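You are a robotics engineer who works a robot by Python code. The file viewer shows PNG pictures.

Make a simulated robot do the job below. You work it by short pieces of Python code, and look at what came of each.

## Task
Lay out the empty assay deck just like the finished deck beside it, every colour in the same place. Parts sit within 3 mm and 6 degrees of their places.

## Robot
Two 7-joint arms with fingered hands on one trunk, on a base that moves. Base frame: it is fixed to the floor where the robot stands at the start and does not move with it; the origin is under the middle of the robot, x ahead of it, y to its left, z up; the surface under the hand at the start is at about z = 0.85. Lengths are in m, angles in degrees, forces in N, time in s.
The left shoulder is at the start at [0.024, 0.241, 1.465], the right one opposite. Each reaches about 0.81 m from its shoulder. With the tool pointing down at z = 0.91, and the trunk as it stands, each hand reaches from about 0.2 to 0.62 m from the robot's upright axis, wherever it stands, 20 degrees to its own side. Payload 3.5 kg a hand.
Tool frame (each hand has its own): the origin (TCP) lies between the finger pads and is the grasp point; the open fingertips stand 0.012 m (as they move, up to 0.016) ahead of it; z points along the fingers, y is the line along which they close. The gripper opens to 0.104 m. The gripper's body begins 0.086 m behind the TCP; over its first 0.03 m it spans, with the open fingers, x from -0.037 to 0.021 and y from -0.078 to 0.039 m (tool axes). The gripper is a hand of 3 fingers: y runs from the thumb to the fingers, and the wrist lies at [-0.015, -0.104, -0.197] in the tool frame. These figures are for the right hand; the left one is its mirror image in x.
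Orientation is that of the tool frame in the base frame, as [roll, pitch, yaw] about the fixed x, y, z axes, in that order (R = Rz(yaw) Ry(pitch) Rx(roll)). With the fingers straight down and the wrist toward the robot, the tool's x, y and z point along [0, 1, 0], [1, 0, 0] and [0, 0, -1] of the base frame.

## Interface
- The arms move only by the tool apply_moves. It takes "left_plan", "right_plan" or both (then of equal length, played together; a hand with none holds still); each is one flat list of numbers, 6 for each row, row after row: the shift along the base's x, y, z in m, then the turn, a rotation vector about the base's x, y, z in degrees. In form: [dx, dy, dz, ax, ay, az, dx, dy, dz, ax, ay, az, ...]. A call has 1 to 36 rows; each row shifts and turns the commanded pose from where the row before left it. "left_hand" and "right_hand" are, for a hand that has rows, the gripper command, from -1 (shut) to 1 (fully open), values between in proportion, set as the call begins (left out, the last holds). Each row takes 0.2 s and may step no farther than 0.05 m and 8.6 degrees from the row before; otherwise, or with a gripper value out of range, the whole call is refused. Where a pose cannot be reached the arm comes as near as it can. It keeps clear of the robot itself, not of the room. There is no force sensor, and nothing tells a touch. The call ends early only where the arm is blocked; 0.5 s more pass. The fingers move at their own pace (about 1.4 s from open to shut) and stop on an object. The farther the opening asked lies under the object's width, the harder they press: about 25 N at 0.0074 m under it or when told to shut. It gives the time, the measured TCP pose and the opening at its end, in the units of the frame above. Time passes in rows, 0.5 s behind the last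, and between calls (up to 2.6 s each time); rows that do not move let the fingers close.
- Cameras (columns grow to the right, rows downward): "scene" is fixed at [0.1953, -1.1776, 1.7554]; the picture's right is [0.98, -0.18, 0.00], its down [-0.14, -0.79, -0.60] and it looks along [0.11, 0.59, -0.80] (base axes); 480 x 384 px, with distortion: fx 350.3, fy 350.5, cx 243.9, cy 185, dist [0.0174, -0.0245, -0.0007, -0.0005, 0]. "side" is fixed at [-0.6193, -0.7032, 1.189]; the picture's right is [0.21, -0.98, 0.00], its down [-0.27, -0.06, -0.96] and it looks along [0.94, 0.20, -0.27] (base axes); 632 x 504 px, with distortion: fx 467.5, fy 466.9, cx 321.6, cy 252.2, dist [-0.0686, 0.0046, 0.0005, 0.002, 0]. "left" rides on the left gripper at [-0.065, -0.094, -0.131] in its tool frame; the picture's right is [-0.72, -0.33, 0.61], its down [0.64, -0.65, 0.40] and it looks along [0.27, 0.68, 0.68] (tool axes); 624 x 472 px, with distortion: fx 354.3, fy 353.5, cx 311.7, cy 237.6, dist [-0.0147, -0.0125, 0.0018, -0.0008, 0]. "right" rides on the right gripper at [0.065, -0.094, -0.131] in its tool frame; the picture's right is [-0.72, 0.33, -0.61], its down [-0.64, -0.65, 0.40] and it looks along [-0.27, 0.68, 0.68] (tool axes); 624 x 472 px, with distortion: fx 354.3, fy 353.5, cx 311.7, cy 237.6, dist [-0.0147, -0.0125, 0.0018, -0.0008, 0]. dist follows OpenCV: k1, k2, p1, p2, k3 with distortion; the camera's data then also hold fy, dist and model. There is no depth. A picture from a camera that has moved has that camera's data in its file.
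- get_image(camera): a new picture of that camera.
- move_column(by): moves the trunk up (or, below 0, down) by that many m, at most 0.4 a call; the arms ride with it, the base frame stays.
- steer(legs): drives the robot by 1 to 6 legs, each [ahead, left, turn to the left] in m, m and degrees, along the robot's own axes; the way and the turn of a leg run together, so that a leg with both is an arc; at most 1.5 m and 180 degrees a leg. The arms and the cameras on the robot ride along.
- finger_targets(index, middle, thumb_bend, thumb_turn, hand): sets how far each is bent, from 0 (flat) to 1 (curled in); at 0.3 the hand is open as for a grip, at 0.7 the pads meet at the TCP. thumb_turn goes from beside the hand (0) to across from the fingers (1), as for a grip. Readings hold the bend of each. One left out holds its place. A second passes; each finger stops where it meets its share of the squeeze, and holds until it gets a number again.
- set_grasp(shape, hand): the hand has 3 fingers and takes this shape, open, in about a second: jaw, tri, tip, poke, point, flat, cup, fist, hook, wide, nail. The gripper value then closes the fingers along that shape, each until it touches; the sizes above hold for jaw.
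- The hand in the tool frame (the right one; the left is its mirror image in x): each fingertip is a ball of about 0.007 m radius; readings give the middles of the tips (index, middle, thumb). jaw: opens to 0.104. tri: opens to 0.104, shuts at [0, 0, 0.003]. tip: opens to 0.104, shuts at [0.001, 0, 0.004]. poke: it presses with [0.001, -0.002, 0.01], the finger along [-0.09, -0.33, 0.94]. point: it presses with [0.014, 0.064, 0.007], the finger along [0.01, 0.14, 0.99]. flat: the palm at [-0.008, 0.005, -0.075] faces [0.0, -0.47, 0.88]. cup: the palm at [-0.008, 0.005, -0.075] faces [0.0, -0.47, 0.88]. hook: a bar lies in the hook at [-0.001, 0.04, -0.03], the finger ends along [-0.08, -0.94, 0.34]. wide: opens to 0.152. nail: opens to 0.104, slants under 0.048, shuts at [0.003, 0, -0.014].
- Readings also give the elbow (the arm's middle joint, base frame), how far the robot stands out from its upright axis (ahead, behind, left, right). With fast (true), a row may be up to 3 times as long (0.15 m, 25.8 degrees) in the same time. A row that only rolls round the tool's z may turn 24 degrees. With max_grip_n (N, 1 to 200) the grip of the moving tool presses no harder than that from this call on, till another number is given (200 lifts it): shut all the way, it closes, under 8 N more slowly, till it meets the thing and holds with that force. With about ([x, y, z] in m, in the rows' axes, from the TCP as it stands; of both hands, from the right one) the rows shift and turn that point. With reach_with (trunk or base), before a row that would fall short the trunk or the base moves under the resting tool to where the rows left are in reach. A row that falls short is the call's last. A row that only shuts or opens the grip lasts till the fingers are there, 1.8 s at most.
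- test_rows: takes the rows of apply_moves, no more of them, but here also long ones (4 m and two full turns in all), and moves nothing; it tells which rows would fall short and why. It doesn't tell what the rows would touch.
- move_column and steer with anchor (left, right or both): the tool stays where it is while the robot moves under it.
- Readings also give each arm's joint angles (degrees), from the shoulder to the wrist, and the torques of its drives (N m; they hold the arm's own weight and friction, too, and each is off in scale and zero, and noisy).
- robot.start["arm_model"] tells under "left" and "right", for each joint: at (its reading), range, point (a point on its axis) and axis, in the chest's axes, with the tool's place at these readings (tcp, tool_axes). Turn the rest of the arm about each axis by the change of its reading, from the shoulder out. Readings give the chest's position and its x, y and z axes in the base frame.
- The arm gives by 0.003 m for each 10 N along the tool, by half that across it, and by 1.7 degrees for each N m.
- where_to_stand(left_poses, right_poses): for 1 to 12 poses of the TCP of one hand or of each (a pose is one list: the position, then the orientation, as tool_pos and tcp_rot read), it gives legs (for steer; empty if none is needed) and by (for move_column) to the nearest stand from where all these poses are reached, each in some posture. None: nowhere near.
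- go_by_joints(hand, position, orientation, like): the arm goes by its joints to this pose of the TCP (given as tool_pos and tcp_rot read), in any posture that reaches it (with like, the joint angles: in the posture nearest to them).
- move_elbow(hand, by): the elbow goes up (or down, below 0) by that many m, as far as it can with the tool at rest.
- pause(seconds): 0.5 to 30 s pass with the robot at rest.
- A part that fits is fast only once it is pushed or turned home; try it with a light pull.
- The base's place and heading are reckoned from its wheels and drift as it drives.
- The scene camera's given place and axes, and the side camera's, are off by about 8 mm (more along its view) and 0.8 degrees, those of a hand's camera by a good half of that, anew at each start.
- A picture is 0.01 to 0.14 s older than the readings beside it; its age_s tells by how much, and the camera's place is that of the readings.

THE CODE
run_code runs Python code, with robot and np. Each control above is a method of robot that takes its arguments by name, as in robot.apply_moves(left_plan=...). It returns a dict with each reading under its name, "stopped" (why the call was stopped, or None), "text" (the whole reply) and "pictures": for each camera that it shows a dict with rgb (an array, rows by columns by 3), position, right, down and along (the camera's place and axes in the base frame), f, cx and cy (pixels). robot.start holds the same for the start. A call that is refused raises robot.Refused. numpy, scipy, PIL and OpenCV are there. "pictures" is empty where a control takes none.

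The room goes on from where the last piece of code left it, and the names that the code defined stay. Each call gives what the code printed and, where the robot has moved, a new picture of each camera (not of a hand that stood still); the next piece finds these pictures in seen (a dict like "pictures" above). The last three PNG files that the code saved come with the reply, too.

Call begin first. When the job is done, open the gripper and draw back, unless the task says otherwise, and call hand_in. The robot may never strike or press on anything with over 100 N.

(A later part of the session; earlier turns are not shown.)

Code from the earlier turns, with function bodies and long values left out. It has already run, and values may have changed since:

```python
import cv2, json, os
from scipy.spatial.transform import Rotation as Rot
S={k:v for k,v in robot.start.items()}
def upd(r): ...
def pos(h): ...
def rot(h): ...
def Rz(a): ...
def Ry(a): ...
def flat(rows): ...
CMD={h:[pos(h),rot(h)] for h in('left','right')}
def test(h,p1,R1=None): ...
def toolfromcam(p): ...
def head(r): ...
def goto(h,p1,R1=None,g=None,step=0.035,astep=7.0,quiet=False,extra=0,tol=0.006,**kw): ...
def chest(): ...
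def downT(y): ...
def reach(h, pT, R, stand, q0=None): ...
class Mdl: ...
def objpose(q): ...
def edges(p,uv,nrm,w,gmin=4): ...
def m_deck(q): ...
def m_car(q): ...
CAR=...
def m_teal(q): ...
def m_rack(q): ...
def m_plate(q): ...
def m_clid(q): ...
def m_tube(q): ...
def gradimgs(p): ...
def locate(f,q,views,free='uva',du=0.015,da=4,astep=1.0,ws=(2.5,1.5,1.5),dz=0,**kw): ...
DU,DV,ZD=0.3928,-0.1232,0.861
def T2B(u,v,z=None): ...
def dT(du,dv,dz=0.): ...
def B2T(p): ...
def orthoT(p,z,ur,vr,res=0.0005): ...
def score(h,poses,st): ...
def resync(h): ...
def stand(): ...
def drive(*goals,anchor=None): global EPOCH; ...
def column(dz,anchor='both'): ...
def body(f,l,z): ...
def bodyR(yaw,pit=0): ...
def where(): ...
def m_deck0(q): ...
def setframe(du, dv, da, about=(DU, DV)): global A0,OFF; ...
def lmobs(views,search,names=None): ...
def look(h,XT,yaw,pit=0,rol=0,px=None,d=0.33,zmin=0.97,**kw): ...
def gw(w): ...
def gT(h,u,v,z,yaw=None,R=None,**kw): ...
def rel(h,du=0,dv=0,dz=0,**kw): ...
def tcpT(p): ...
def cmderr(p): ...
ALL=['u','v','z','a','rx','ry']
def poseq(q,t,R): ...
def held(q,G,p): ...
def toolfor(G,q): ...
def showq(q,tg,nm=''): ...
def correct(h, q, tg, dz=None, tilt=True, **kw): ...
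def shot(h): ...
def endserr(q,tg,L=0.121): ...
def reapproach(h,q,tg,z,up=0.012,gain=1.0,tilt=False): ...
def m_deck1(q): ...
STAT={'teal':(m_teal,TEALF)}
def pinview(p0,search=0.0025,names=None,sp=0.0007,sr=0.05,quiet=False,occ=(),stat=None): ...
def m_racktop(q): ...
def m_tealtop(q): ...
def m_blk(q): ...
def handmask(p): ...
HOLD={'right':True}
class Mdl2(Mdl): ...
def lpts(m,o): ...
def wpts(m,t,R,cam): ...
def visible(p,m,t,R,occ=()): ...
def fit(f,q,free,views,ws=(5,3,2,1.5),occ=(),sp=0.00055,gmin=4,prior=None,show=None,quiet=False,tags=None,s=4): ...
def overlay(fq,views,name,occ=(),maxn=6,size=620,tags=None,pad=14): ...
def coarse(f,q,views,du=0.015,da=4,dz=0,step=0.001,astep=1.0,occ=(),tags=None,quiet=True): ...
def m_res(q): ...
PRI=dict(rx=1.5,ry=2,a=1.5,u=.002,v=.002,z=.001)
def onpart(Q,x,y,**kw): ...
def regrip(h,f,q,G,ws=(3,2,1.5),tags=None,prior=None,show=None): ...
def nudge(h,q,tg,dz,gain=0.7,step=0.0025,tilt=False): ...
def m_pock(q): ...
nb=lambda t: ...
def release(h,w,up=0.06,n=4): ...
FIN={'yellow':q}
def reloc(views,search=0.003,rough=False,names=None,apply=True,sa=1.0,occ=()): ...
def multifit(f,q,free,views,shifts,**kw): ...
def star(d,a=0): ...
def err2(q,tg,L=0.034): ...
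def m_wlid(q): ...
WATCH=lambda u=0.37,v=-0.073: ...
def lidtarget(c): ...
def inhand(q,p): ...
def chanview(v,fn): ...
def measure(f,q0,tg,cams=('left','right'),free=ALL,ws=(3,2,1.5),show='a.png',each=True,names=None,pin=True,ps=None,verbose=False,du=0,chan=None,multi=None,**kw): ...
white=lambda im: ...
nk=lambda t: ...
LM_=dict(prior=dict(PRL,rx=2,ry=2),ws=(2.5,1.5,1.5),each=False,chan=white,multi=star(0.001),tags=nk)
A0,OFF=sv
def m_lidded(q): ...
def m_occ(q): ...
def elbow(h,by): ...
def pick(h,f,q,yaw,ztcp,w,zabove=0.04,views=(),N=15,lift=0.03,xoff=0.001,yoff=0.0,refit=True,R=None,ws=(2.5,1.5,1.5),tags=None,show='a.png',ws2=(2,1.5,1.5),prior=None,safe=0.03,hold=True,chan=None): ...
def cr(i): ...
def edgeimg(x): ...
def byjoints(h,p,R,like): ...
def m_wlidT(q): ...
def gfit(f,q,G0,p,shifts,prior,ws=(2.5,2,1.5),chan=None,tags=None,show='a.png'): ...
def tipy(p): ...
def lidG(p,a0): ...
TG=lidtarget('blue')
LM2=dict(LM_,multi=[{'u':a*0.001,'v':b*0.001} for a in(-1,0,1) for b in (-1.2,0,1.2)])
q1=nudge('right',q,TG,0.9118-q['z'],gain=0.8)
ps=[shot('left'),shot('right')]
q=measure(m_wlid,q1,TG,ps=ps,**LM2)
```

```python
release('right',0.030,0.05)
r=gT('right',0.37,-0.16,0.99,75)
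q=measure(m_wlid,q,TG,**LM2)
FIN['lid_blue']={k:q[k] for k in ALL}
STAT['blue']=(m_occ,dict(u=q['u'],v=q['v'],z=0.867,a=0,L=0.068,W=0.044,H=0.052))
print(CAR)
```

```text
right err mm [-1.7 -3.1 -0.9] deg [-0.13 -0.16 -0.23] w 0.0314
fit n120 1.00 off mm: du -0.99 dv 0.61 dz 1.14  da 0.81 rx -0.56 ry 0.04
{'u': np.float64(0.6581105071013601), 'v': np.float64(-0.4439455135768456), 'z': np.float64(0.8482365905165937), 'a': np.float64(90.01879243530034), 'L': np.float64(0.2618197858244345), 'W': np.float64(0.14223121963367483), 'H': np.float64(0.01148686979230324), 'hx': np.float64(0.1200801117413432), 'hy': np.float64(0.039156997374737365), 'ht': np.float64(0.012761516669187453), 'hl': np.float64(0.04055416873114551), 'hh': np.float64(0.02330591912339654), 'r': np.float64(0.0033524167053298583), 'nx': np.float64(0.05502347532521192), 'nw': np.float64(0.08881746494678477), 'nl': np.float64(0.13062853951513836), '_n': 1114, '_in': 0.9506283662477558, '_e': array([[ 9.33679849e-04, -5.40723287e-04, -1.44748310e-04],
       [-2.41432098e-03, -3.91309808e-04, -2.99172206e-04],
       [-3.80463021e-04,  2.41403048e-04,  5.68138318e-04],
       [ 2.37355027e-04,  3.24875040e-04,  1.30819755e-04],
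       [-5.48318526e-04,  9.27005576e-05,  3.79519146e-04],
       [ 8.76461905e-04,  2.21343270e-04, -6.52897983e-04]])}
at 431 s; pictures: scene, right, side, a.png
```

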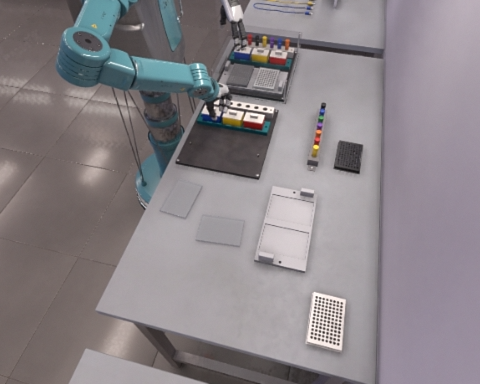

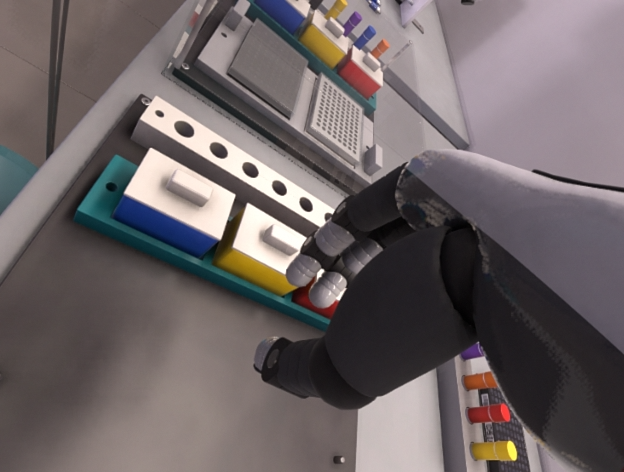

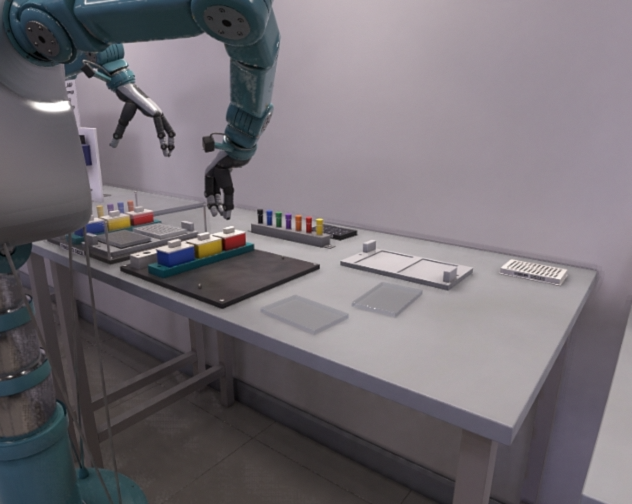

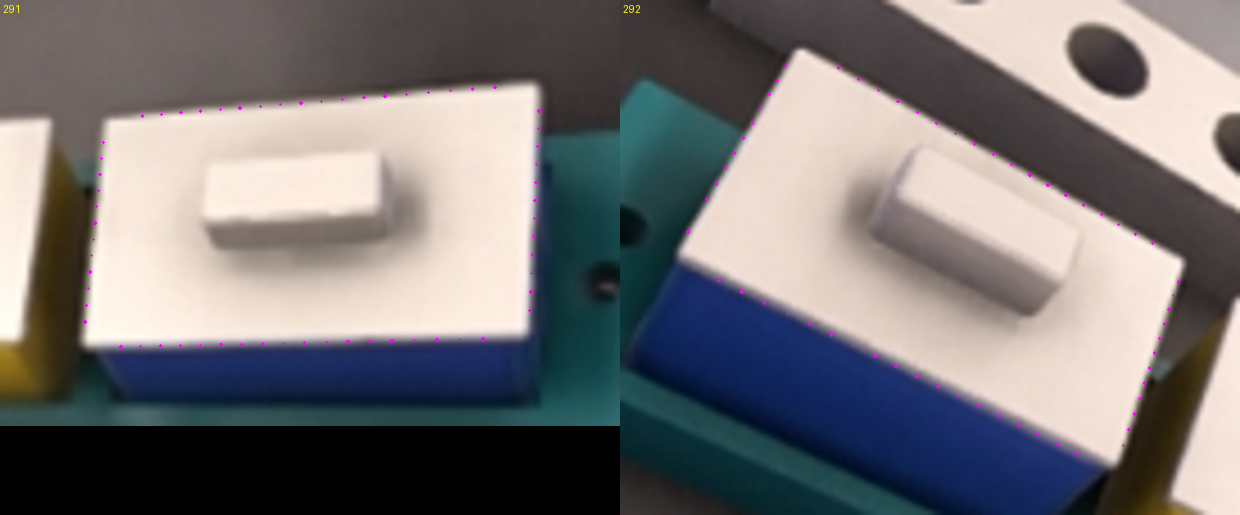

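```python
print(S['stands out'],S['trunk travel left (down, up)'])
import time
def hposes(Q,z=0.879,yl=-180,yr=0):
    R=Rz(Q['a']); o=np.array([Q['u'],Q['v'],0])
    L=o+R.apply([0.120,-0.039,0]); Rr=o+R.apply([-0.120,0.039,0])
    return ((L[0],L[1],z),Q['a']+yl),((Rr[0],Rr[1],z),Q['a']+yr)
t0=time.time()
L,Rr=hposes(CAR); print(L,Rr)
for dz in(-0.2,-0.28):
  for v in(-0.52,-0.44,-0.36):
    print(dz,v,[(hd,int(score('left',[L],(0.02,v,hd,dz))[0]),int(score('right',[Rr],(0.02,v,hd,dz))[0])) for hd in(-25,-15,-5,5)])
print(time.time()-t0)
```

```text
[0.399, 0.24, 0.314, 0.608] [-0.418, 0.336]
((np.float64(0.6970711462198523), np.float64(-0.3239327284267683), 0.879), np.float64(-89.98120756469966)) ((np.float64(0.6191498679828679), np.float64(-0.5639582987269229), 0.879), np.float64(90.01879243530034))
-0.2 -0.52 [(-25, -112, -632), (-15, -263, -398), (-5, -384, -300), (5, -592, -117)]
-0.2 -0.44 [(-25, -87, -501), (-15, -226, -380), (-5, -384, -251), (5, -527, -89)]
-0.2 -0.36 [(-25, -109, -520), (-15, -231, -428), (-5, -432, -243), (5, -615, -111)]
-0.28 -0.52 [(-25, -31, -486), (-15, -180, -337), (-5, -294, -222), (5, -440, -36)]
-0.28 -0.44 [(-25, -6, -450), (-15, -172, -300), (-5, -337, -180), (5, -421, -11)]
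-0.28 -0.36 [(-25, -22, -452), (-15, -196, -333), (-5, -343, -196), (5, -466, -23)]
5.434658050537109
at 431 s; pictures: none, as the robot has not moved
```

```python
def hR(h,a,th):
    return Rz(A0)*Rz(a-90)*Ry(-th)*Rz(-A0)*downT(-90 if h=='left' else 90)
def hP(h,Q,z):
    s=1 if h=='left' else -1; P=np.array([Q['u'],Q['v'],0])+Rz(Q['a']).apply([s*0.120,-s*0.039,0]); return (P[0],P[1],z)
def sc2(h,Q,z,th,st,full=False):
    b=reach(h,hP(h,Q,z),hR(h,Q['a'],th),st); s=int(min(b[3],b[1][3]-20)-b[2]*5000)
    return (s,np.round(b[1]).astype(int).tolist(),np.round(b[4],2)) if full else s
for th in(25,35,45):
  for dz in(-0.15,-0.22,-0.30):
    print(th,dz,[(hd,sc2('left',CAR,0.876,th,(0.02,-0.44,hd,dz)),sc2('right',CAR,0.876,th,(0.02,-0.44,hd,dz))) for hd in(-20,-14,-8,-2)])
```

```text
25 -0.15 [(-20, 18, -300), (-14, -25, -207), (-8, -132, -92), (-2, -230, 7)]
25 -0.22 [(-20, 36, -177), (-14, 22, -77), (-8, -13, 11), (-2, -123, 30)]
25 -0.3 [(-20, 46, -93), (-14, 35, 6), (-8, 20, 28), (-2, -37, 41)]
35 -0.15 [(-20, 32, -189), (-14, 18, -98), (-8, -30, 5), (-2, -151, 26)]
35 -0.22 [(-20, 47, -90), (-14, 37, 12), (-8, 23, 30), (-2, -9, 42)]
35 -0.3 [(-20, 57, 11), (-14, 48, 29), (-8, 37, 42), (-2, 22, 52)]
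45 -0.15 [(-20, 39, -130), (-14, 28, -19), (-8, 12, 20), (-2, -82, 34)]
45 -0.22 [(-20, 54, 7), (-14, 45, 27), (-8, 34, 39), (-2, 20, 49)]
45 -0.3 [(-20, 59, 26), (-14, 56, 37), (-8, 47, 48), (-2, 36, 56)]
at 431 s; pictures: none, as the robot has not moved
```

```python
CB=dict(CAR,u=DU,v=DV-0.080,z=ZD,a=180); CA=dict(CB,a=0)
for th in(32,):
  for dz in(-0.15,-0.25):
    for v in(-0.70,-0.62,-0.54):
      print('B',th,dz,v,[(hd,sc2('left',CB,0.888,th,(0.0,v,hd,dz)),sc2('right',CB,0.888,th,(0.0,v,hd,dz))) for hd in(35,45,55,65)])
    for v in(0.08,0.16,0.24):
      print('A',th,dz,v,[(hd,sc2('left',CA,0.888,th,(0.0,v,hd,dz)),sc2('right',CA,0.888,th,(0.0,v,hd,dz))) for hd in(-35,-45,-55,-65)])
```

```text
B 32 -0.15 -0.7 [(35, 53, -690), (45, 55, -610), (55, 40, -419), (65, 22, -246)]
B 32 -0.15 -0.62 [(35, 43, -519), (45, 53, -311), (55, 40, -200), (65, 27, -53)]
B 32 -0.15 -0.54 [(35, 36, -311), (45, 45, -151), (55, 37, 0), (65, 26, 31)]
A 32 -0.15 0.08 [(-35, -336, 30), (-45, -213, 31), (-55, -59, 26), (-65, 22, 19)]
A 32 -0.15 0.16 [(-35, -572, 35), (-45, -414, 41), (-55, -236, 33), (-65, -111, 24)]
A 32 -0.15 0.24 [(-35, -824, 38), (-45, -690, 47), (-55, -522, 38), (-65, -336, 27)]
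B 32 -0.25 -0.7 [(35, 40, -643), (45, 51, -440), (55, 46, -261), (65, 30, -129)]
B 32 -0.25 -0.62 [(35, 29, -395), (45, 39, -223), (55, 44, -64), (65, 32, 24)]
B 32 -0.25 -0.54 [(35, 22, -176), (45, 31, -13), (55, 39, 32), (65, 29, 49)]
A 32 -0.25 0.08 [(-35, -226, 20), (-45, -77, 22), (-55, 23, 24), (-65, 43, 18)]
A 32 -0.25 0.16 [(-35, -438, 21), (-45, -310, 29), (-55, -135, 35), (-65, 9, 25)]
A 32 -0.25 0.24 [(-35, -715, 24), (-45, -477, 34), (-55, -326, 42), (-65, -186, 30)]
at 431 s; pictures: none, as the robot has not moved
```

```python
r=goto('right',body(0.42,-0.24,1.02),bodyR(50,0))
r=goto('left',body(0.42,0.24,1.06),bodyR(-45,0))
drive((0.015,-0.45,-8))
column(-0.25)
pl=shot('left'); pr=shot('right')
reloc([pl,pr],rough=True)
print(stand(),B2T(pos('left')),B2T(pos('right')),S['left_joint angles'],S['right_joint angles'])
```

```text
right err mm [-2.  -4.   0.8] deg [0.08 0.06 0.1 ] w 0.0314
left err mm [-2.2 -1.7  1.5] deg [ 0.   0.  -0.4] w 0.1037
stand [ 7.000e-03 -4.530e-01 -7.327e+00 -1.390e-01] 
stand [ 7.000e-03 -4.530e-01 -7.327e+00 -2.520e-01] 
rough -0.006 -0.0075 0.0
reloc [0.51 0.09 0.  ] +- [2.86 2.44 0.98] 0eFR:0.0 edges 0  e [-0.  0. -0. -0.  0.  0.]
[ 0.01229007 -0.44556486 -7.33104442 -0.2518    ] [ 0.46077796 -0.25974651  1.0629    ] [ 0.39813453 -0.73990063  1.0212    ] [91.9, 75.3, -73.9, 127.9, 90.7, -63.0, 8.6] [65.5, 73.8, -53.2, 126.2, 87.5, -62.9, -1.0]
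at 442 s; pictures: scene, right, left, side
```

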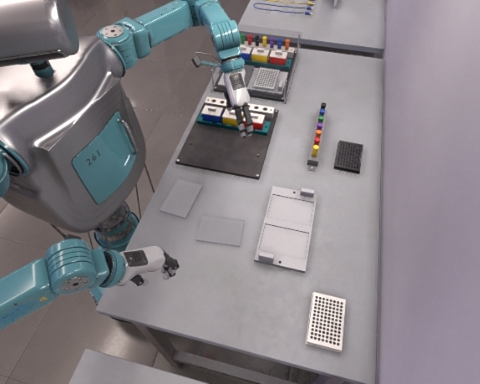

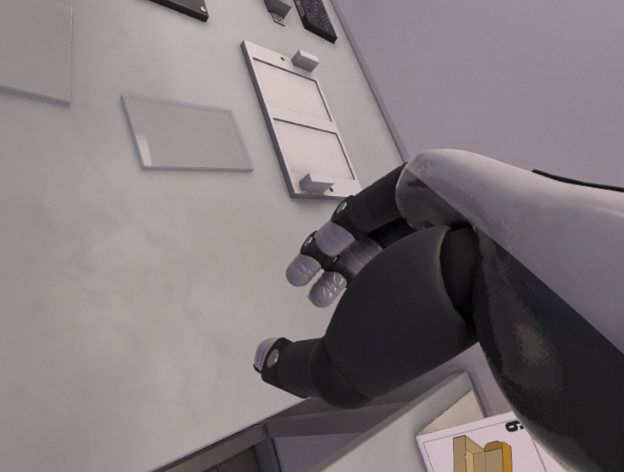

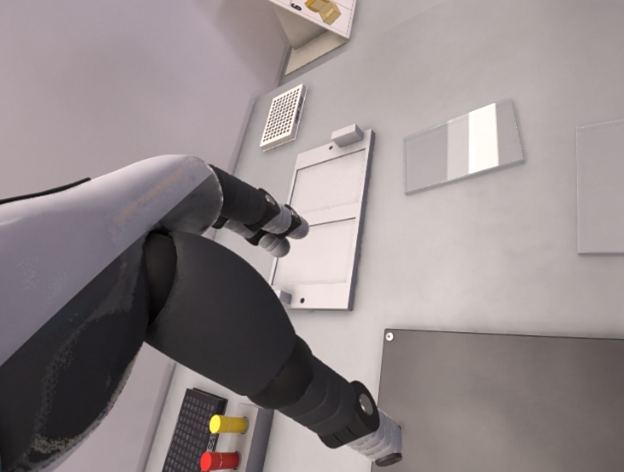

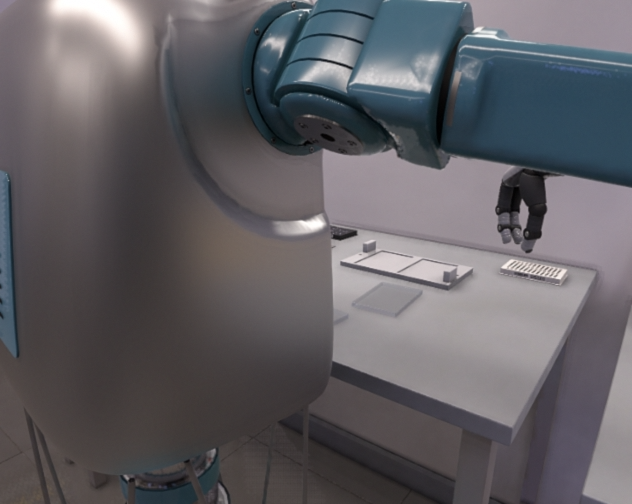

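```python
Q=locate(m_car,dict(CAR),[pl,pr],du=0.01,da=2,astep=0.5,show='a.png')
TH=32
def htool(h,Q,z,xoff=0.002):
    R=hR(h,Q['a'],TH); return T2B(*hP(h,Q,z))+R.apply([xoff*(1 if h=='right' else -1),0,0]),R
for h in('left','right'):
    p,R=htool(h,Q,0.95); print(h,test(h,p,R)); p,R=htool(h,Q,0.876); print(h,test(h,p,R), sc2(h,Q,0.876,TH,stand(),True))
```

```text
u=658.08(0.41) v=-443.48(0.40) a=90.07(0.03) | n=479/511 in=0.95 med=0.15 emax=1.2
left every row is in reach
left every row is in reach (18, [62, 21, -51, 39, 88, -50, -98], array([ 0.34, -0.16,  1.09]))
right every row is in reach
right every row is in reach (29, [72, 15, -88, 50, -69, 37, 88], array([ 0.28, -0.77,  1.12]))
at 442 s; pictures: scene, side, a.png
```

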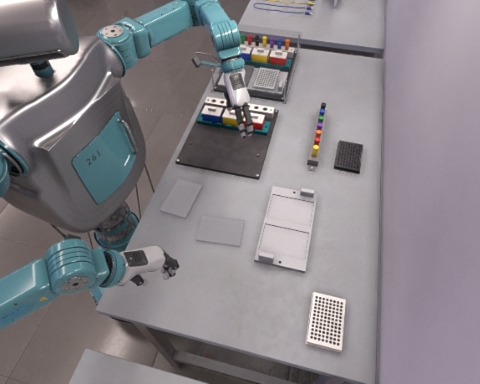

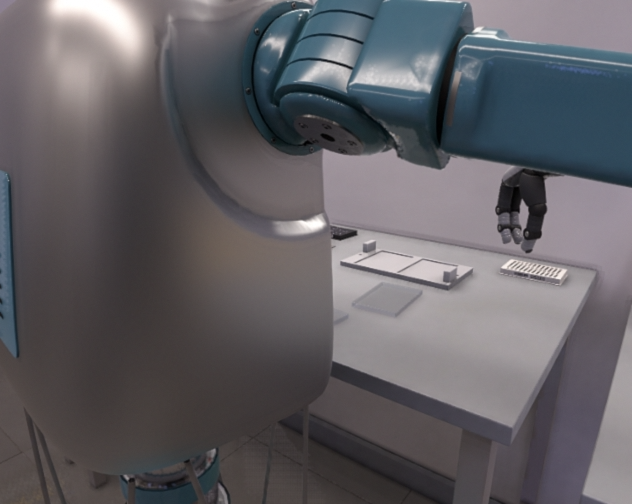

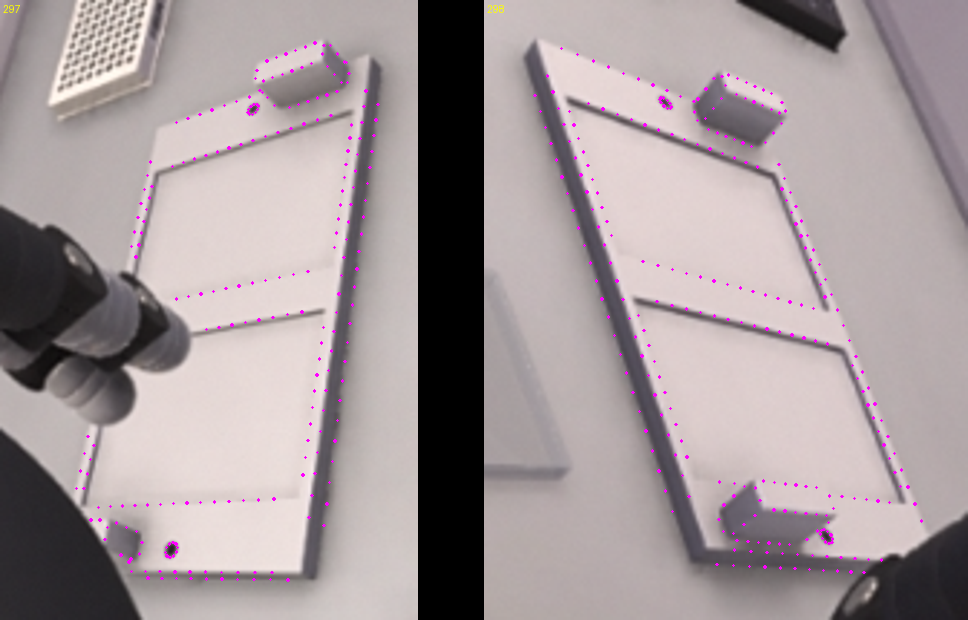

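```python
for h in('left','right'):
    HOLD[h]=False
    p,R=htool(h,Q,0.99); r=goto(h,p,R,g=gw(0.036))
    p,R=htool(h,Q,0.925); r=goto(h,p,R,step=0.02,extra=1)
pl=shot('left'); pr=shot('right'); print(cmderr(pl),cmderr(pr))
print(S['left_joint angles'],S['right_joint angles'],B2T(np.array(S['left_elbow'])),B2T(np.array(S['right_elbow'])))
Q=fit(m_car,Q,['u','v','a'],[pl,pr],ws=(3,2,1.5),show='a.png'); print(Q['_e'])
```

```text
left err mm [-2.6  0.4 -2.3] deg [-0.08  0.03  0.15] w 0.0368
left err mm [-1.6 -1.6 -0.4] deg [-0.08  0.03  0.15] w 0.0368
right err mm [-0.5 -0.5 -1.4] deg [-0.04  0.13  0.05] w 0.0371
right err mm [-0.  -0.3 -1.4] deg [0.04 0.09 0.  ] w 0.0371
(array([-2.3, -1.1, -1. ]), array([-0.08, -0.06,  0.07])) (array([ 0.7, -0. , -0.7]), array([-0.07,  0.12,  0.03]))
[75.7, 39.5, -75.4, 70.9, 94.0, -41.0, -73.0] [69.0, 23.3, -65.2, 75.4, 78.4, -50.2, -68.4] [ 0.36593412 -0.0766903   1.1265    ] [ 0.29395878 -0.81893678  1.0864    ]
u=657.09(0.39) v=-443.45(0.39) a=90.03(0.02) | n=440/487 in=0.81 med=0.26 emax=1.1
[[ 0.00107311 -0.00063553 -0.00040516]
 [-0.00107279  0.0006354  -0.00037991]]
at 450 s; pictures: scene, right, left, side, a.png
```

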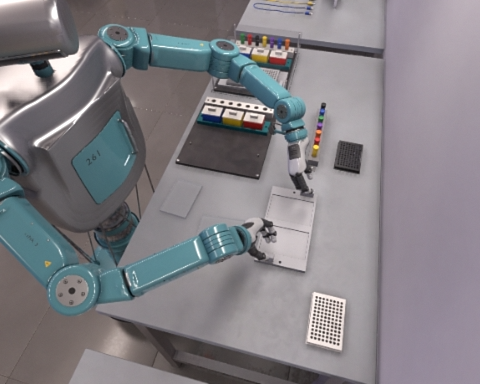

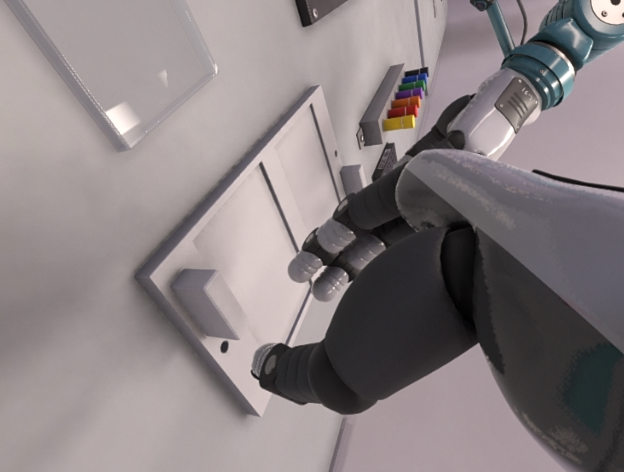

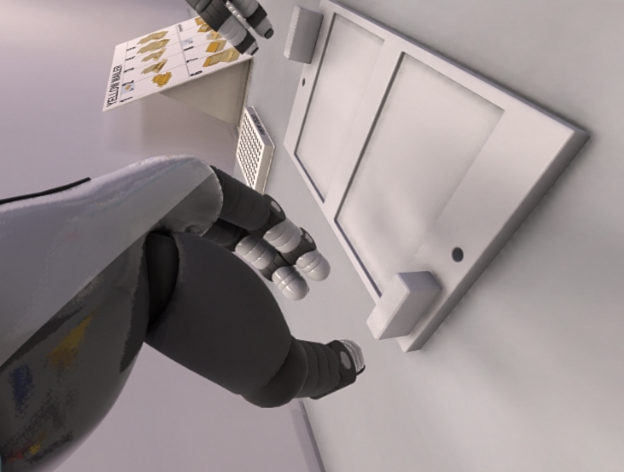

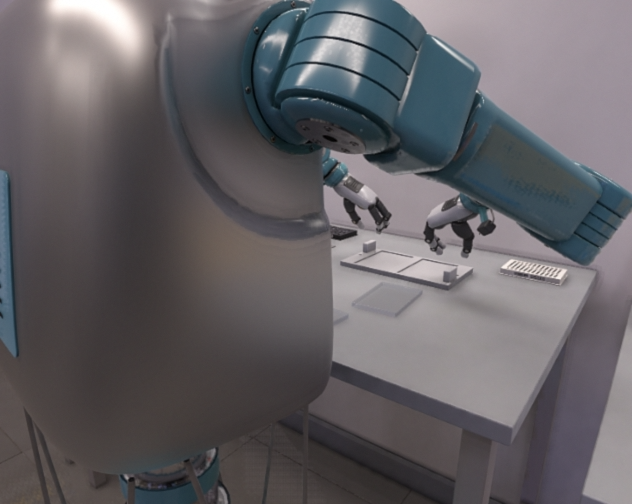

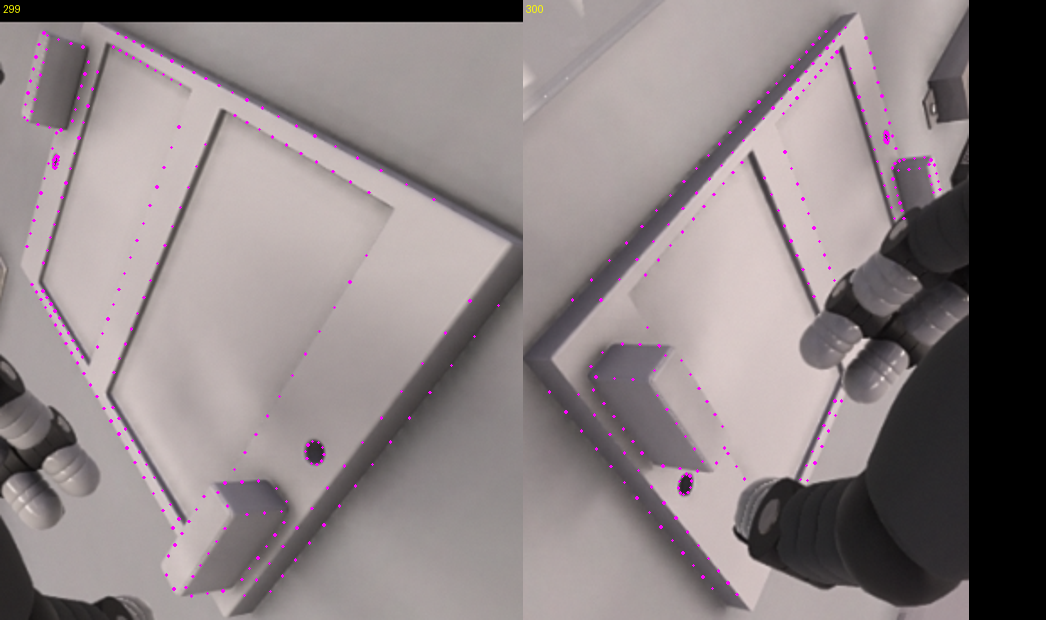

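```python
HH=('left','right')
def play2(paths,g=None,extra=0,quiet=False,dry=False,**kw):
    # paths: {h:[(p,R),...]} successive poses (same length)
    rows={}
    for h in HH:
        p0,R0=CMD[h]; rr=[]
        for p,R in paths[h]:
            rr.append(np.r_[p-p0,(R*R0.inv()).as_rotvec(degrees=True)]); p0,R0=p,R
        rows[h]=rr+[np.zeros(6)]*extra
    n=len(rows['left']); assert n<=36
    a={h+'_plan':flat(rows[h]) for h in HH}
    t=robot.test_rows(**a); t=t['text'] if isinstance(t,dict) else t
    if dry or 'every' not in t: print('TEST',t[:600]); return None
    if g is not None: a.update(left_hand=g,right_hand=g)
    r=upd(robot.apply_moves(**a,**kw)); bad=bool(r['stopped']) or 'short' in r['text']
    for h in HH:
        CMD[h]=list(paths[h][-1])
        if not quiet or bad: print(h,'err mm',np.round(Rz(-A0).apply(pos(h)-CMD[h][0])*1000,1),np.round((rot(h)*CMD[h][1].inv()).as_rotvec(degrees=True),1),'w',S[h+'_grip_width'])
    if bad: print('!!',head(r))
    r['bad']=bad; return r
def mid(): return 0.5*(CMD['left'][0]+CMD['right'][0])
def bim(d=(0,0,0),rv=(0,0,0),c=None,step=0.012,astep=2.5,ease=True,**kw):
    # d, rv in table axes; rigid move of both hands about c (base frame)
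    c=mid() if c is None else c; d=Rz(A0).apply(d); rv=Rz(A0).apply(rv)
    n=max(1,int(np.ceil(max(np.linalg.norm(d)/step,np.linalg.norm(rv)/astep))))
    if ease and n>3: n+=2; wv=np.ones(n); wv[[0,-1]]=0.33; wv[[1,-2]]=0.67
    else: wv=np.ones(n)
    s=np.cumsum(wv)/wv.sum(); paths={}
    for h in HH:
        p0,R0=CMD[h]; paths[h]=[(c+d*t+Rot.from_rotvec(rv*t,degrees=True).apply(p0-c),Rot.from_rotvec(rv*t,degrees=True)*R0) for t in s]
    return play2(paths,**kw)
for h in HH:
    p,R=htool(h,Q,0.8765); r=goto(h,p,R,step=0.01,extra=1)
pl=shot('left'); pr=shot('right'); print(cmderr(pl),cmderr(pr))
for p in(pl,pr):
    q=fit(m_car,Q,['u','v','z','a'],[p],ws=(3,2,1.5),sp=0.0001,quiet=True); tp,tR=toolfromcam(p); t,R=objpose(q)
    print(p['cam'],'tips in carrier frame',np.round(R.inv().apply(tp+tR.apply(p['tips'])-t)*1000,1).tolist())
```

```text
left err mm [-4.  -0.9 -0.4] deg [-0.08  0.03  0.18] w 0.0368
right err mm [-1.5  0.3  0.3] deg [ 0.04  0.09 -0.06] w 0.0371
(array([-2.5, -2.4, -0.9]), array([-0.11, -0.05,  0.2 ])) (array([-1.1,  0.2, -0.5]), array([0.04, 0.24, 0.08]))
left tips in carrier frame [[92.3, -32.9, 19.6], [93.5, -46.9, 27.7], [143.0, -37.2, 23.2]]
right tips in carrier frame [[-94.3, 46.1, 20.0], [-94.6, 32.4, 29.3], [-144.2, 40.1, 23.5]]
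at 452 s; pictures: scene, right, left, side
```

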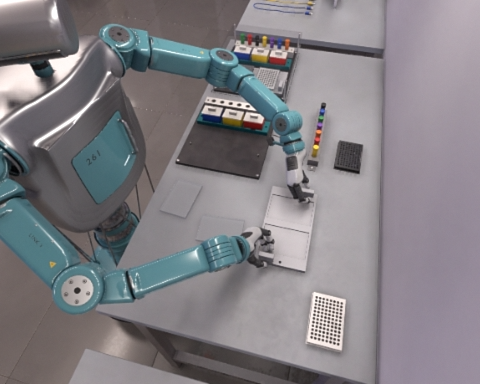

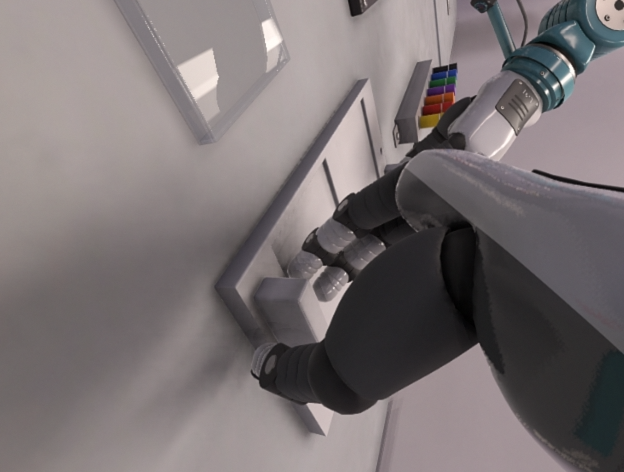

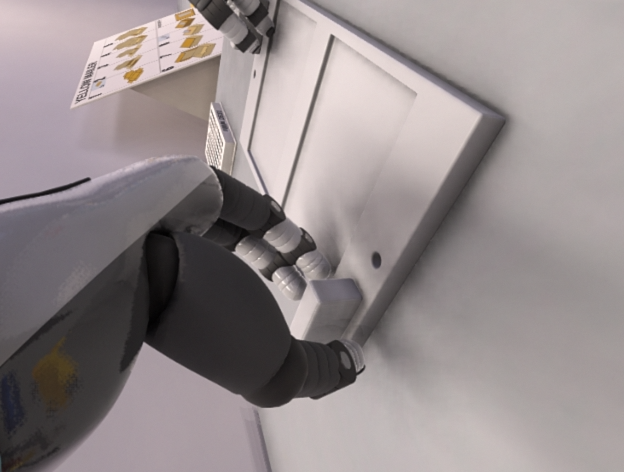

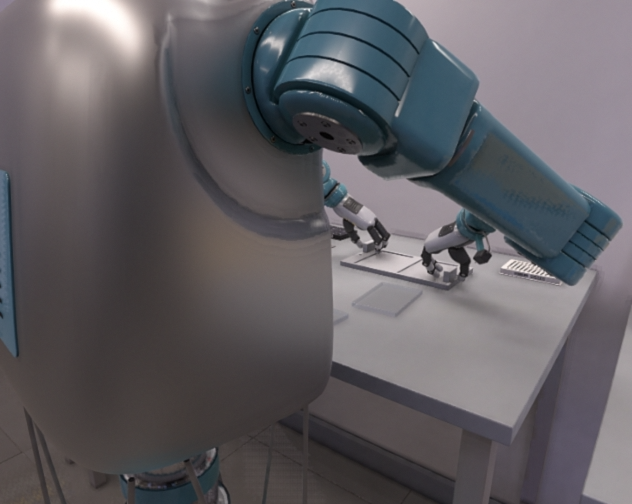

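```python
rel('left',dv=0.002,dz=0.0012,quiet=True); rel('right',dv=-0.0007,dz=0.0006,quiet=True)
r=upd(robot.apply_moves(left_plan=[0.]*30,right_plan=[0.]*30,left_hand=-1,right_hand=-1,max_grip_n=22))
print(S['left_grip_width'],S['left_fingertips'],S['right_grip_width'],S['right_fingertips'])
tq0={h:np.array(S[h+'_joint torques']) for h in HH}
r=bim((0,0,0.012),step=0.004,extra=1)
print(S['left_fingertips'],S['right_fingertips'])
pl=shot('left'); pr=shot('right'); print(cmderr(pl),cmderr(pr))
Q1=multifit(m_car,dict(Q,z=Q['z']+0.011,rx=0,ry=0),ALL,[pl,pr],star(0.001,0.5),ws=(3,2,1.5),prior=PRI); showq(Q1,Q,'lifted')
overlay([(m_car,Q1)],[pl,pr],'a.png')
```

```text
0.014 [[-0.0057, 0.0208, 0.0037], [0.0113, 0.0126, 0.0034], [-0.0002, -0.0104, 0.0029]] 0.0146 [[0.0059, 0.0187, 0.0044], [-0.0101, 0.0109, 0.0031], [0.0013, -0.0135, 0.0023]]
left err mm [-1.  -2.7  0.3] [-0.2  0.3  0.1] w 0.014
right err mm [-0.1  0.5 -1.3] [0.3 0.3 0. ] w 0.0145
[[-0.0057, 0.0208, 0.0037], [0.0113, 0.0126, 0.0034], [-0.0002, -0.0104, 0.0029]] [[0.0059, 0.0187, 0.0044], [-0.0101, 0.0109, 0.0031], [0.0013, -0.0135, 0.0023]]
(array([-0.9, -2.2, -1.4]), array([-0.32,  0.13,  0.09])) (array([-0.5,  1.6, -0.6]), array([0.16, 0.23, 0.08]))
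lifted off mm: du 1.32 dv -1.52 dz 12.25  da 0.07 rx -0.57 ry 0.20
at 457 s; pictures: scene, right, left, side, a.png
```

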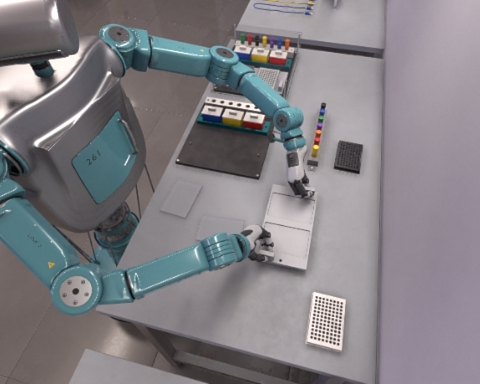

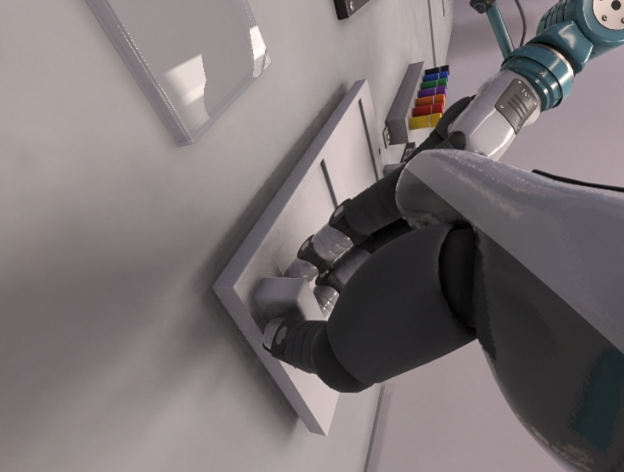

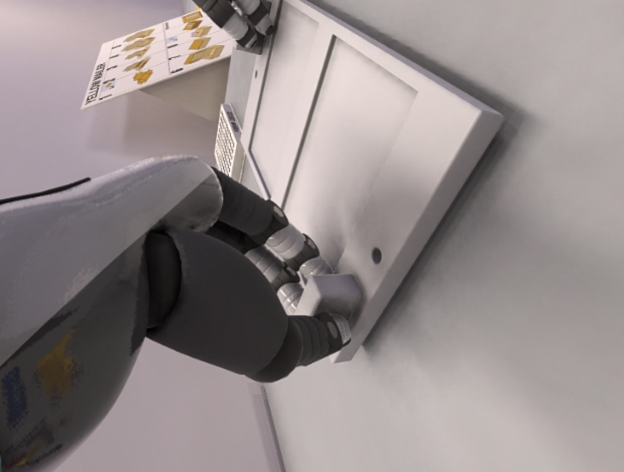

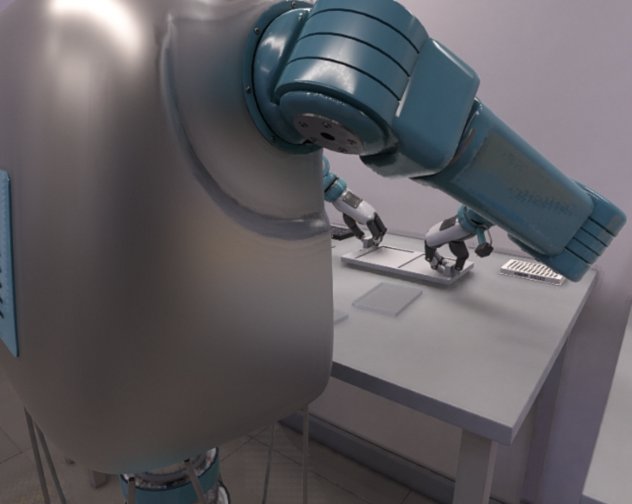

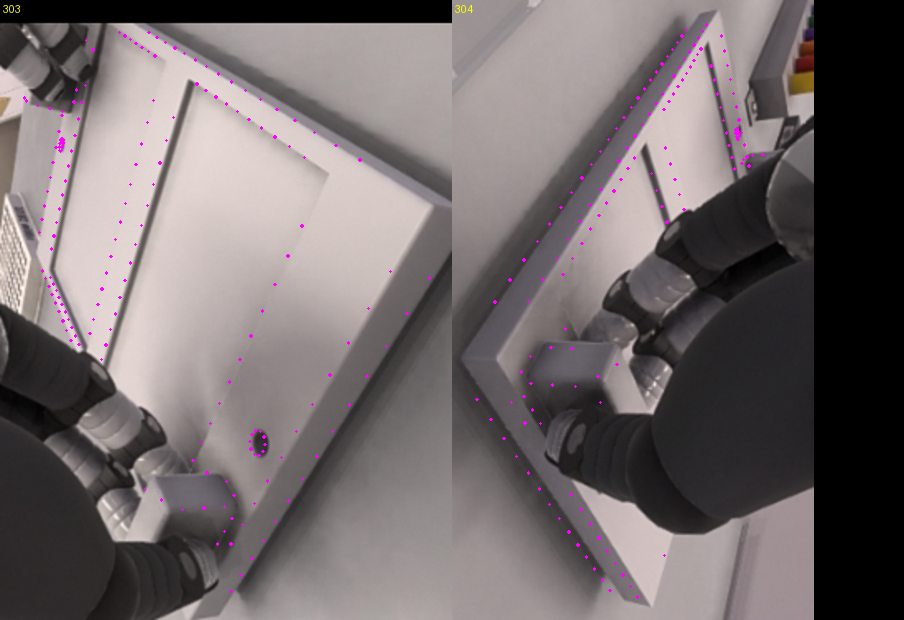

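```python
print(pl['tips'],pr['tips'])
r=upd(robot.pause(seconds=2)); print(r['text'][:1500])
pl=shot('left'); pr=shot('right')
for p in(pl,pr):
    q=multifit(m_car,Q1,ALL,[p],star(0.001,0.5),ws=(3,2,1.5),prior=PRI,sp=0.0001); tp,tR=toolfromcam(p); t,R=objpose(q); showq(q,Q,p['cam'])
    print(p['cam'],'tips in carrier frame',np.round(R.inv().apply(tp+tR.apply(p['tips'])-t)*1000,1).tolist())
from PIL import Image
im=np.hstack([cv2.resize(pl['rgb'][200:400,200:420],None,fx=3,fy=3,interpolation=cv2.INTER_CUBIC),cv2.resize(pr['rgb'][200:400,200:420],None,fx=3,fy=3,interpolation=cv2.INTER_CUBIC)]); Image.fromarray(im).save('a.png')
```

```text
[[-0.0057  0.0208  0.0037]
 [ 0.0113  0.0126  0.0034]
 [-0.0002 -0.0104  0.0029]] [[ 0.0059  0.0187  0.0044]
 [-0.0101  0.0109  0.0031]
 [ 0.0013 -0.0135  0.0023]]
time_s: 459.0
left_tool_pos: [0.4842, -0.5815, 0.8889]
left_tcp_rot: [179.7, -31.8, -23.7]
left_grip_width: 0.014
left_shape: jaw
left_bend: [0.59, 0.66, 0.67, 1.0]
left_fingertips: [[-0.0057, 0.0208, 0.0037], [0.0113, 0.0126, 0.0034], [-0.0002, -0.0104, 0.0029]]
left_joint angles: [71.2, 37.9, -73.7, 67.5, 94.8, -38.8, -77.9]
left_joint torques: [16.3, 1.27, 6.36, 2.1, 0.05, 0.63, -0.1]
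left_elbow: [0.2786, -0.2257, 1.1087]
right_tool_pos: [0.3167, -0.7689, 0.8867]
right_tcp_rot: [179.8, 31.6, 156.0]
right_grip_width: 0.0145
right_shape: jaw
right_bend: [0.6, 0.68, 0.65, 1.0]
right_fingertips: [[0.0059, 0.0187, 0.0044], [-0.0101, 0.0109, 0.0031], [0.0013, -0.0135, 0.0023]]
right_joint angles: [65.3, 22.4, -65.3, 72.7, 78.0, -47.2, -72.1]
right_joint torques: [14.77, -1.44, 5.19, 3.69, 0.34, 1.05, 0.11]
right_elbow: [-0.0882, -0.8647, 1.0726]
trunk travel left (down, up): [-0.309, 0.446]
robot x, y, heading: [-0.1874, -0.4158, -31.3]
stands out: [0.681, 0.24, 0.474, 0.408]
chest position: [-0.1468, -0.4393, 1.2142]
chest axes: [[0.8478, -0.5164, -0.1209], [0.5202, 0.854, -0.0001], [0.1033, -0.0629, 0.9927]]
left off mm: du 1.54 dv -1.28 dz 11.01  da 0.01 rx -0.58 ry 0.27
left tips in carrier frame [[100.5, -32.3, 21.1], [108.7, -46.7, 30.2], [131.7, -36.6, 24.7]]
right off mm: du 1.86 dv 0.78 dz 13.07  da 0.00 rx -0.69 ry 0.20
right tips in carrier frame [[-100.5, 45.8, 19.9], [-108.3, 32.8, 29.2], [-132.7, 42.9, 23.9]]
at 459 s; pictures: scene, side, a.png
```

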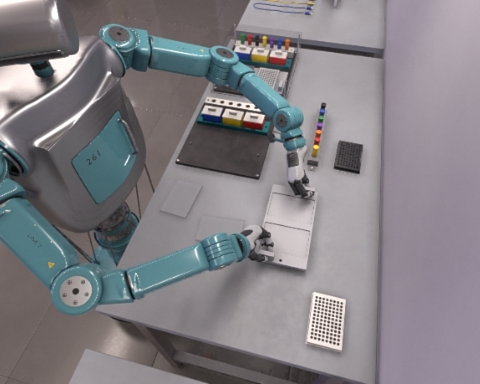

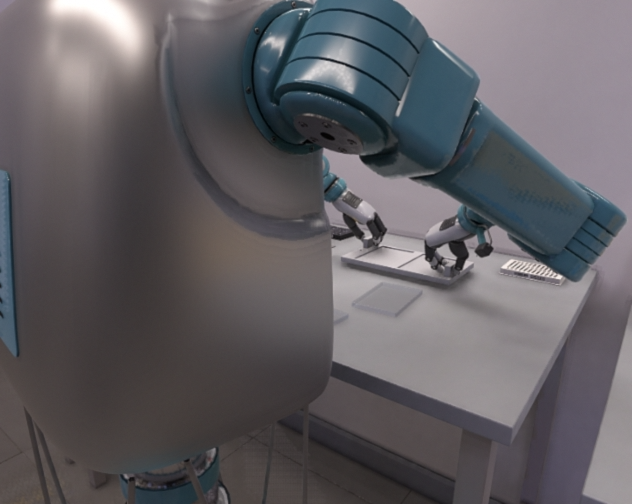

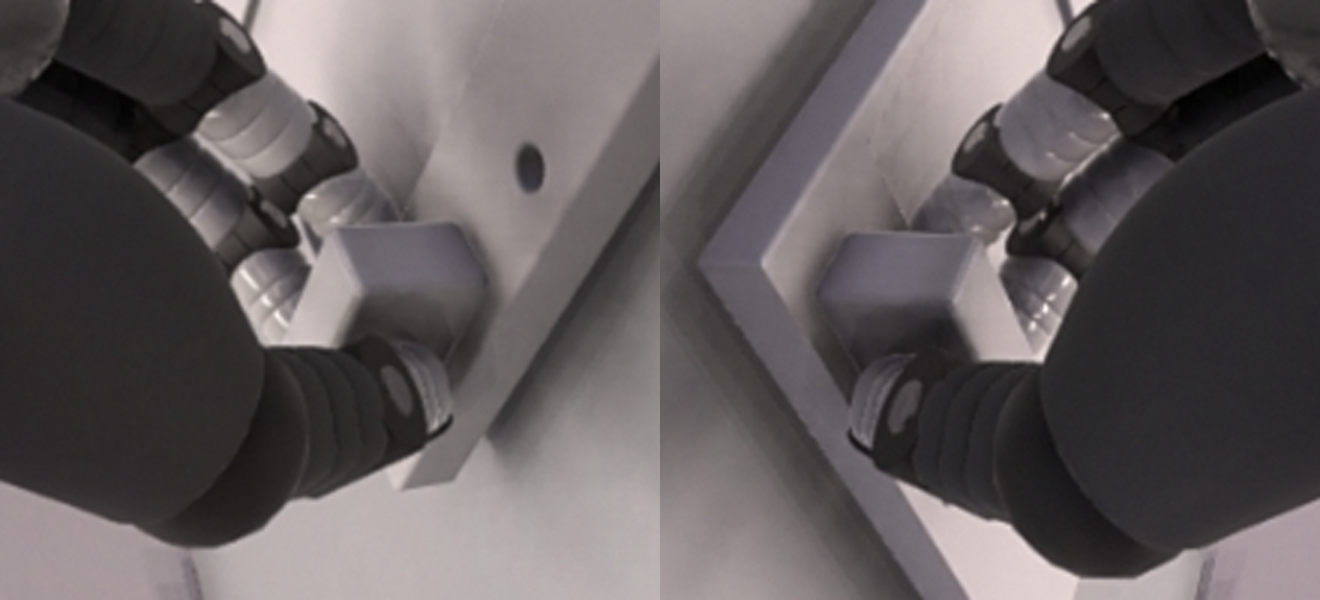

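```python
r=bim((0,0,-0.0115),step=0.004,extra=1)
r=upd(robot.apply_moves(left_plan=[0.]*30,right_plan=[0.]*30,left_hand=-1,right_hand=-1,max_grip_n=30))
for h in HH: print(h,S[h+'_grip_width'],S[h+'_fingertips'],S[h+'_bend'])
```

```text
left err mm [-2.1 -2.2 -1.3] [-0.2  0.3  0.1] w 0.0139
right err mm [-1.5 -0.1 -0.5] [0.3 0.3 0. ] w 0.0145
left 0.0139 [[-0.0066, 0.0212, 0.0042], [0.0103, 0.0114, 0.0028], [-0.0001, -0.0104, 0.0038]] [0.59, 0.67, 0.67, 1.0]
right 0.0142 [[0.0059, 0.0187, 0.0044], [-0.0109, 0.0109, 0.0033], [0.0013, -0.0135, 0.0023]] [0.6, 0.68, 0.65, 1.0]
at 461 s; pictures: scene, right, left, side
```

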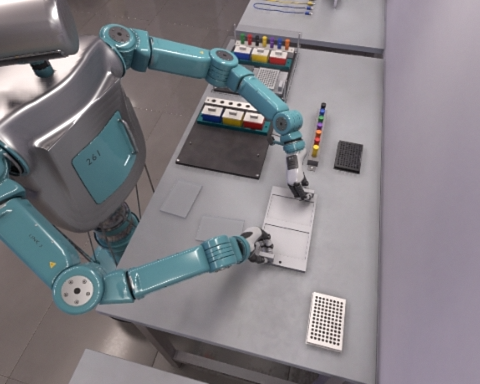

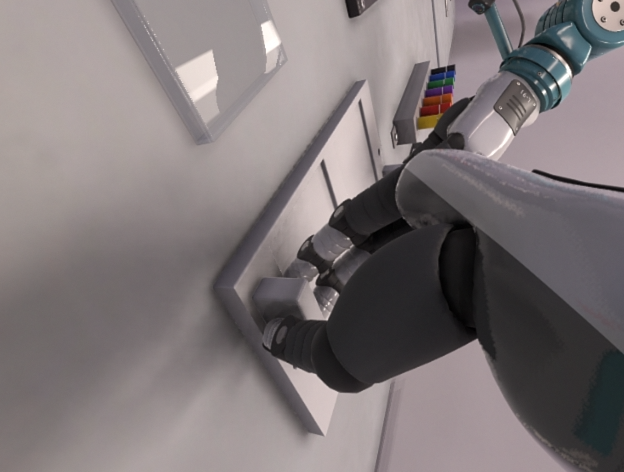

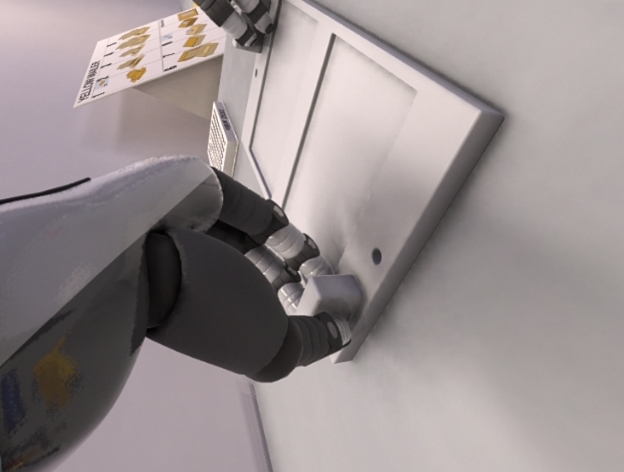

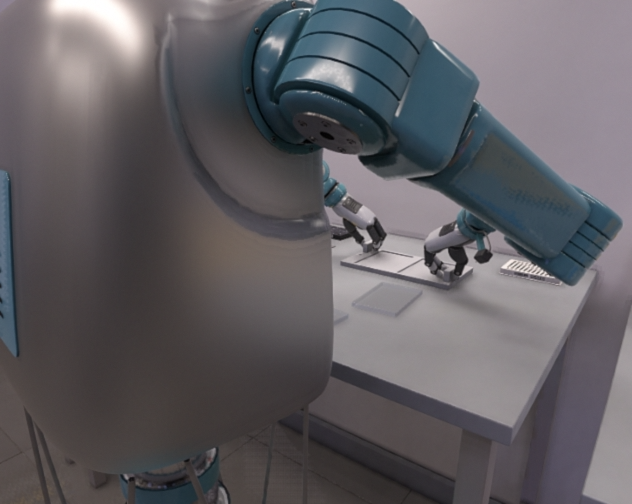

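```python
r=upd(robot.apply_moves(left_plan=[0.]*24,right_plan=[0.]*24,left_hand=gw(0.034),right_hand=gw(0.034)))
TH=22
for dz in(-0.25,):
    for v in(-0.56,-0.50,-0.44):
      print('B',TH,dz,v,[(hd,sc2('left',CB,0.888,TH,(0.0,v,hd,dz)),sc2('right',CB,0.888,TH,(0.0,v,hd,dz))) for hd in(45,52,59,66)])
pl=shot('left'); pr=shot('right'); Q=fit(m_car,Q,['u','v','a'],[pl,pr],ws=(3,2,1.5))
for h in HH:
    p,R=htool(h,Q,0.879); t=test(h,p,R); print(t)
    if 'every' in t: r=goto(h,p,R,step=0.01,astep=3,extra=1)
pl=shot('left'); pr=shot('right'); print(cmderr(pl),cmderr(pr))
def tipsin(p,Q):
    q=multifit(m_car,Q,['u','v','z','a'],[p],star(0.001,0.5),ws=(3,2,1.5),prior=PRI,sp=0.0001); tp,tR=toolfromcam(p); t,R=objpose(q)
    print(p['cam'],'tips in carrier frame',np.round(R.inv().apply(tp+tR.apply(p['tips'])-t)*1000,1).tolist())
for p in(pl,pr): tipsin(p,Q)
print(S['left_joint angles'],S['right_joint angles'])
```

```text
B 22 -0.25 -0.56 [(45, 34, -121), (52, 42, -20), (59, 38, 24), (66, 30, 38)]
B 22 -0.25 -0.5 [(45, 29, 8), (52, 36, 31), (59, 35, 43), (66, 27, 47)]
B 22 -0.25 -0.44 [(45, 27, 34), (52, 32, 41), (59, 29, 45), (66, 23, 48)]
u=657.87(0.39) v=-443.66(0.40) a=90.07(0.03) | n=282/334 in=0.82 med=0.26 emax=0.9
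every row is in reach
left err mm [-4.2 -2.1  0.2] deg [-0.3   0.24  0.05] w 0.0331
every row is in reach
right err mm [-1.2  2.1 -1.2] deg [-0.17  0.07  0.03] w 0.0334
(array([-2. , -2.5, -0.4]), array([-0.26, -0.14,  0.08])) (array([-1.3,  1.4, -0.4]), array([-0.15,  0.04,  0.06]))
left tips in carrier frame [[94.3, -32.6, 22.4], [94.2, -48.4, 29.2], [143.5, -38.8, 27.2]]
right tips in carrier frame [[-95.2, 46.9, 23.3], [-95.6, 30.5, 29.5], [-143.5, 41.2, 27.0]]
[73.4, 30.8, -71.7, 53.3, 101.2, -50.2, -82.4] [68.5, 16.5, -64.4, 60.2, 84.9, -55.9, -75.8]
at 465 s; pictures: scene, right, left, side
```

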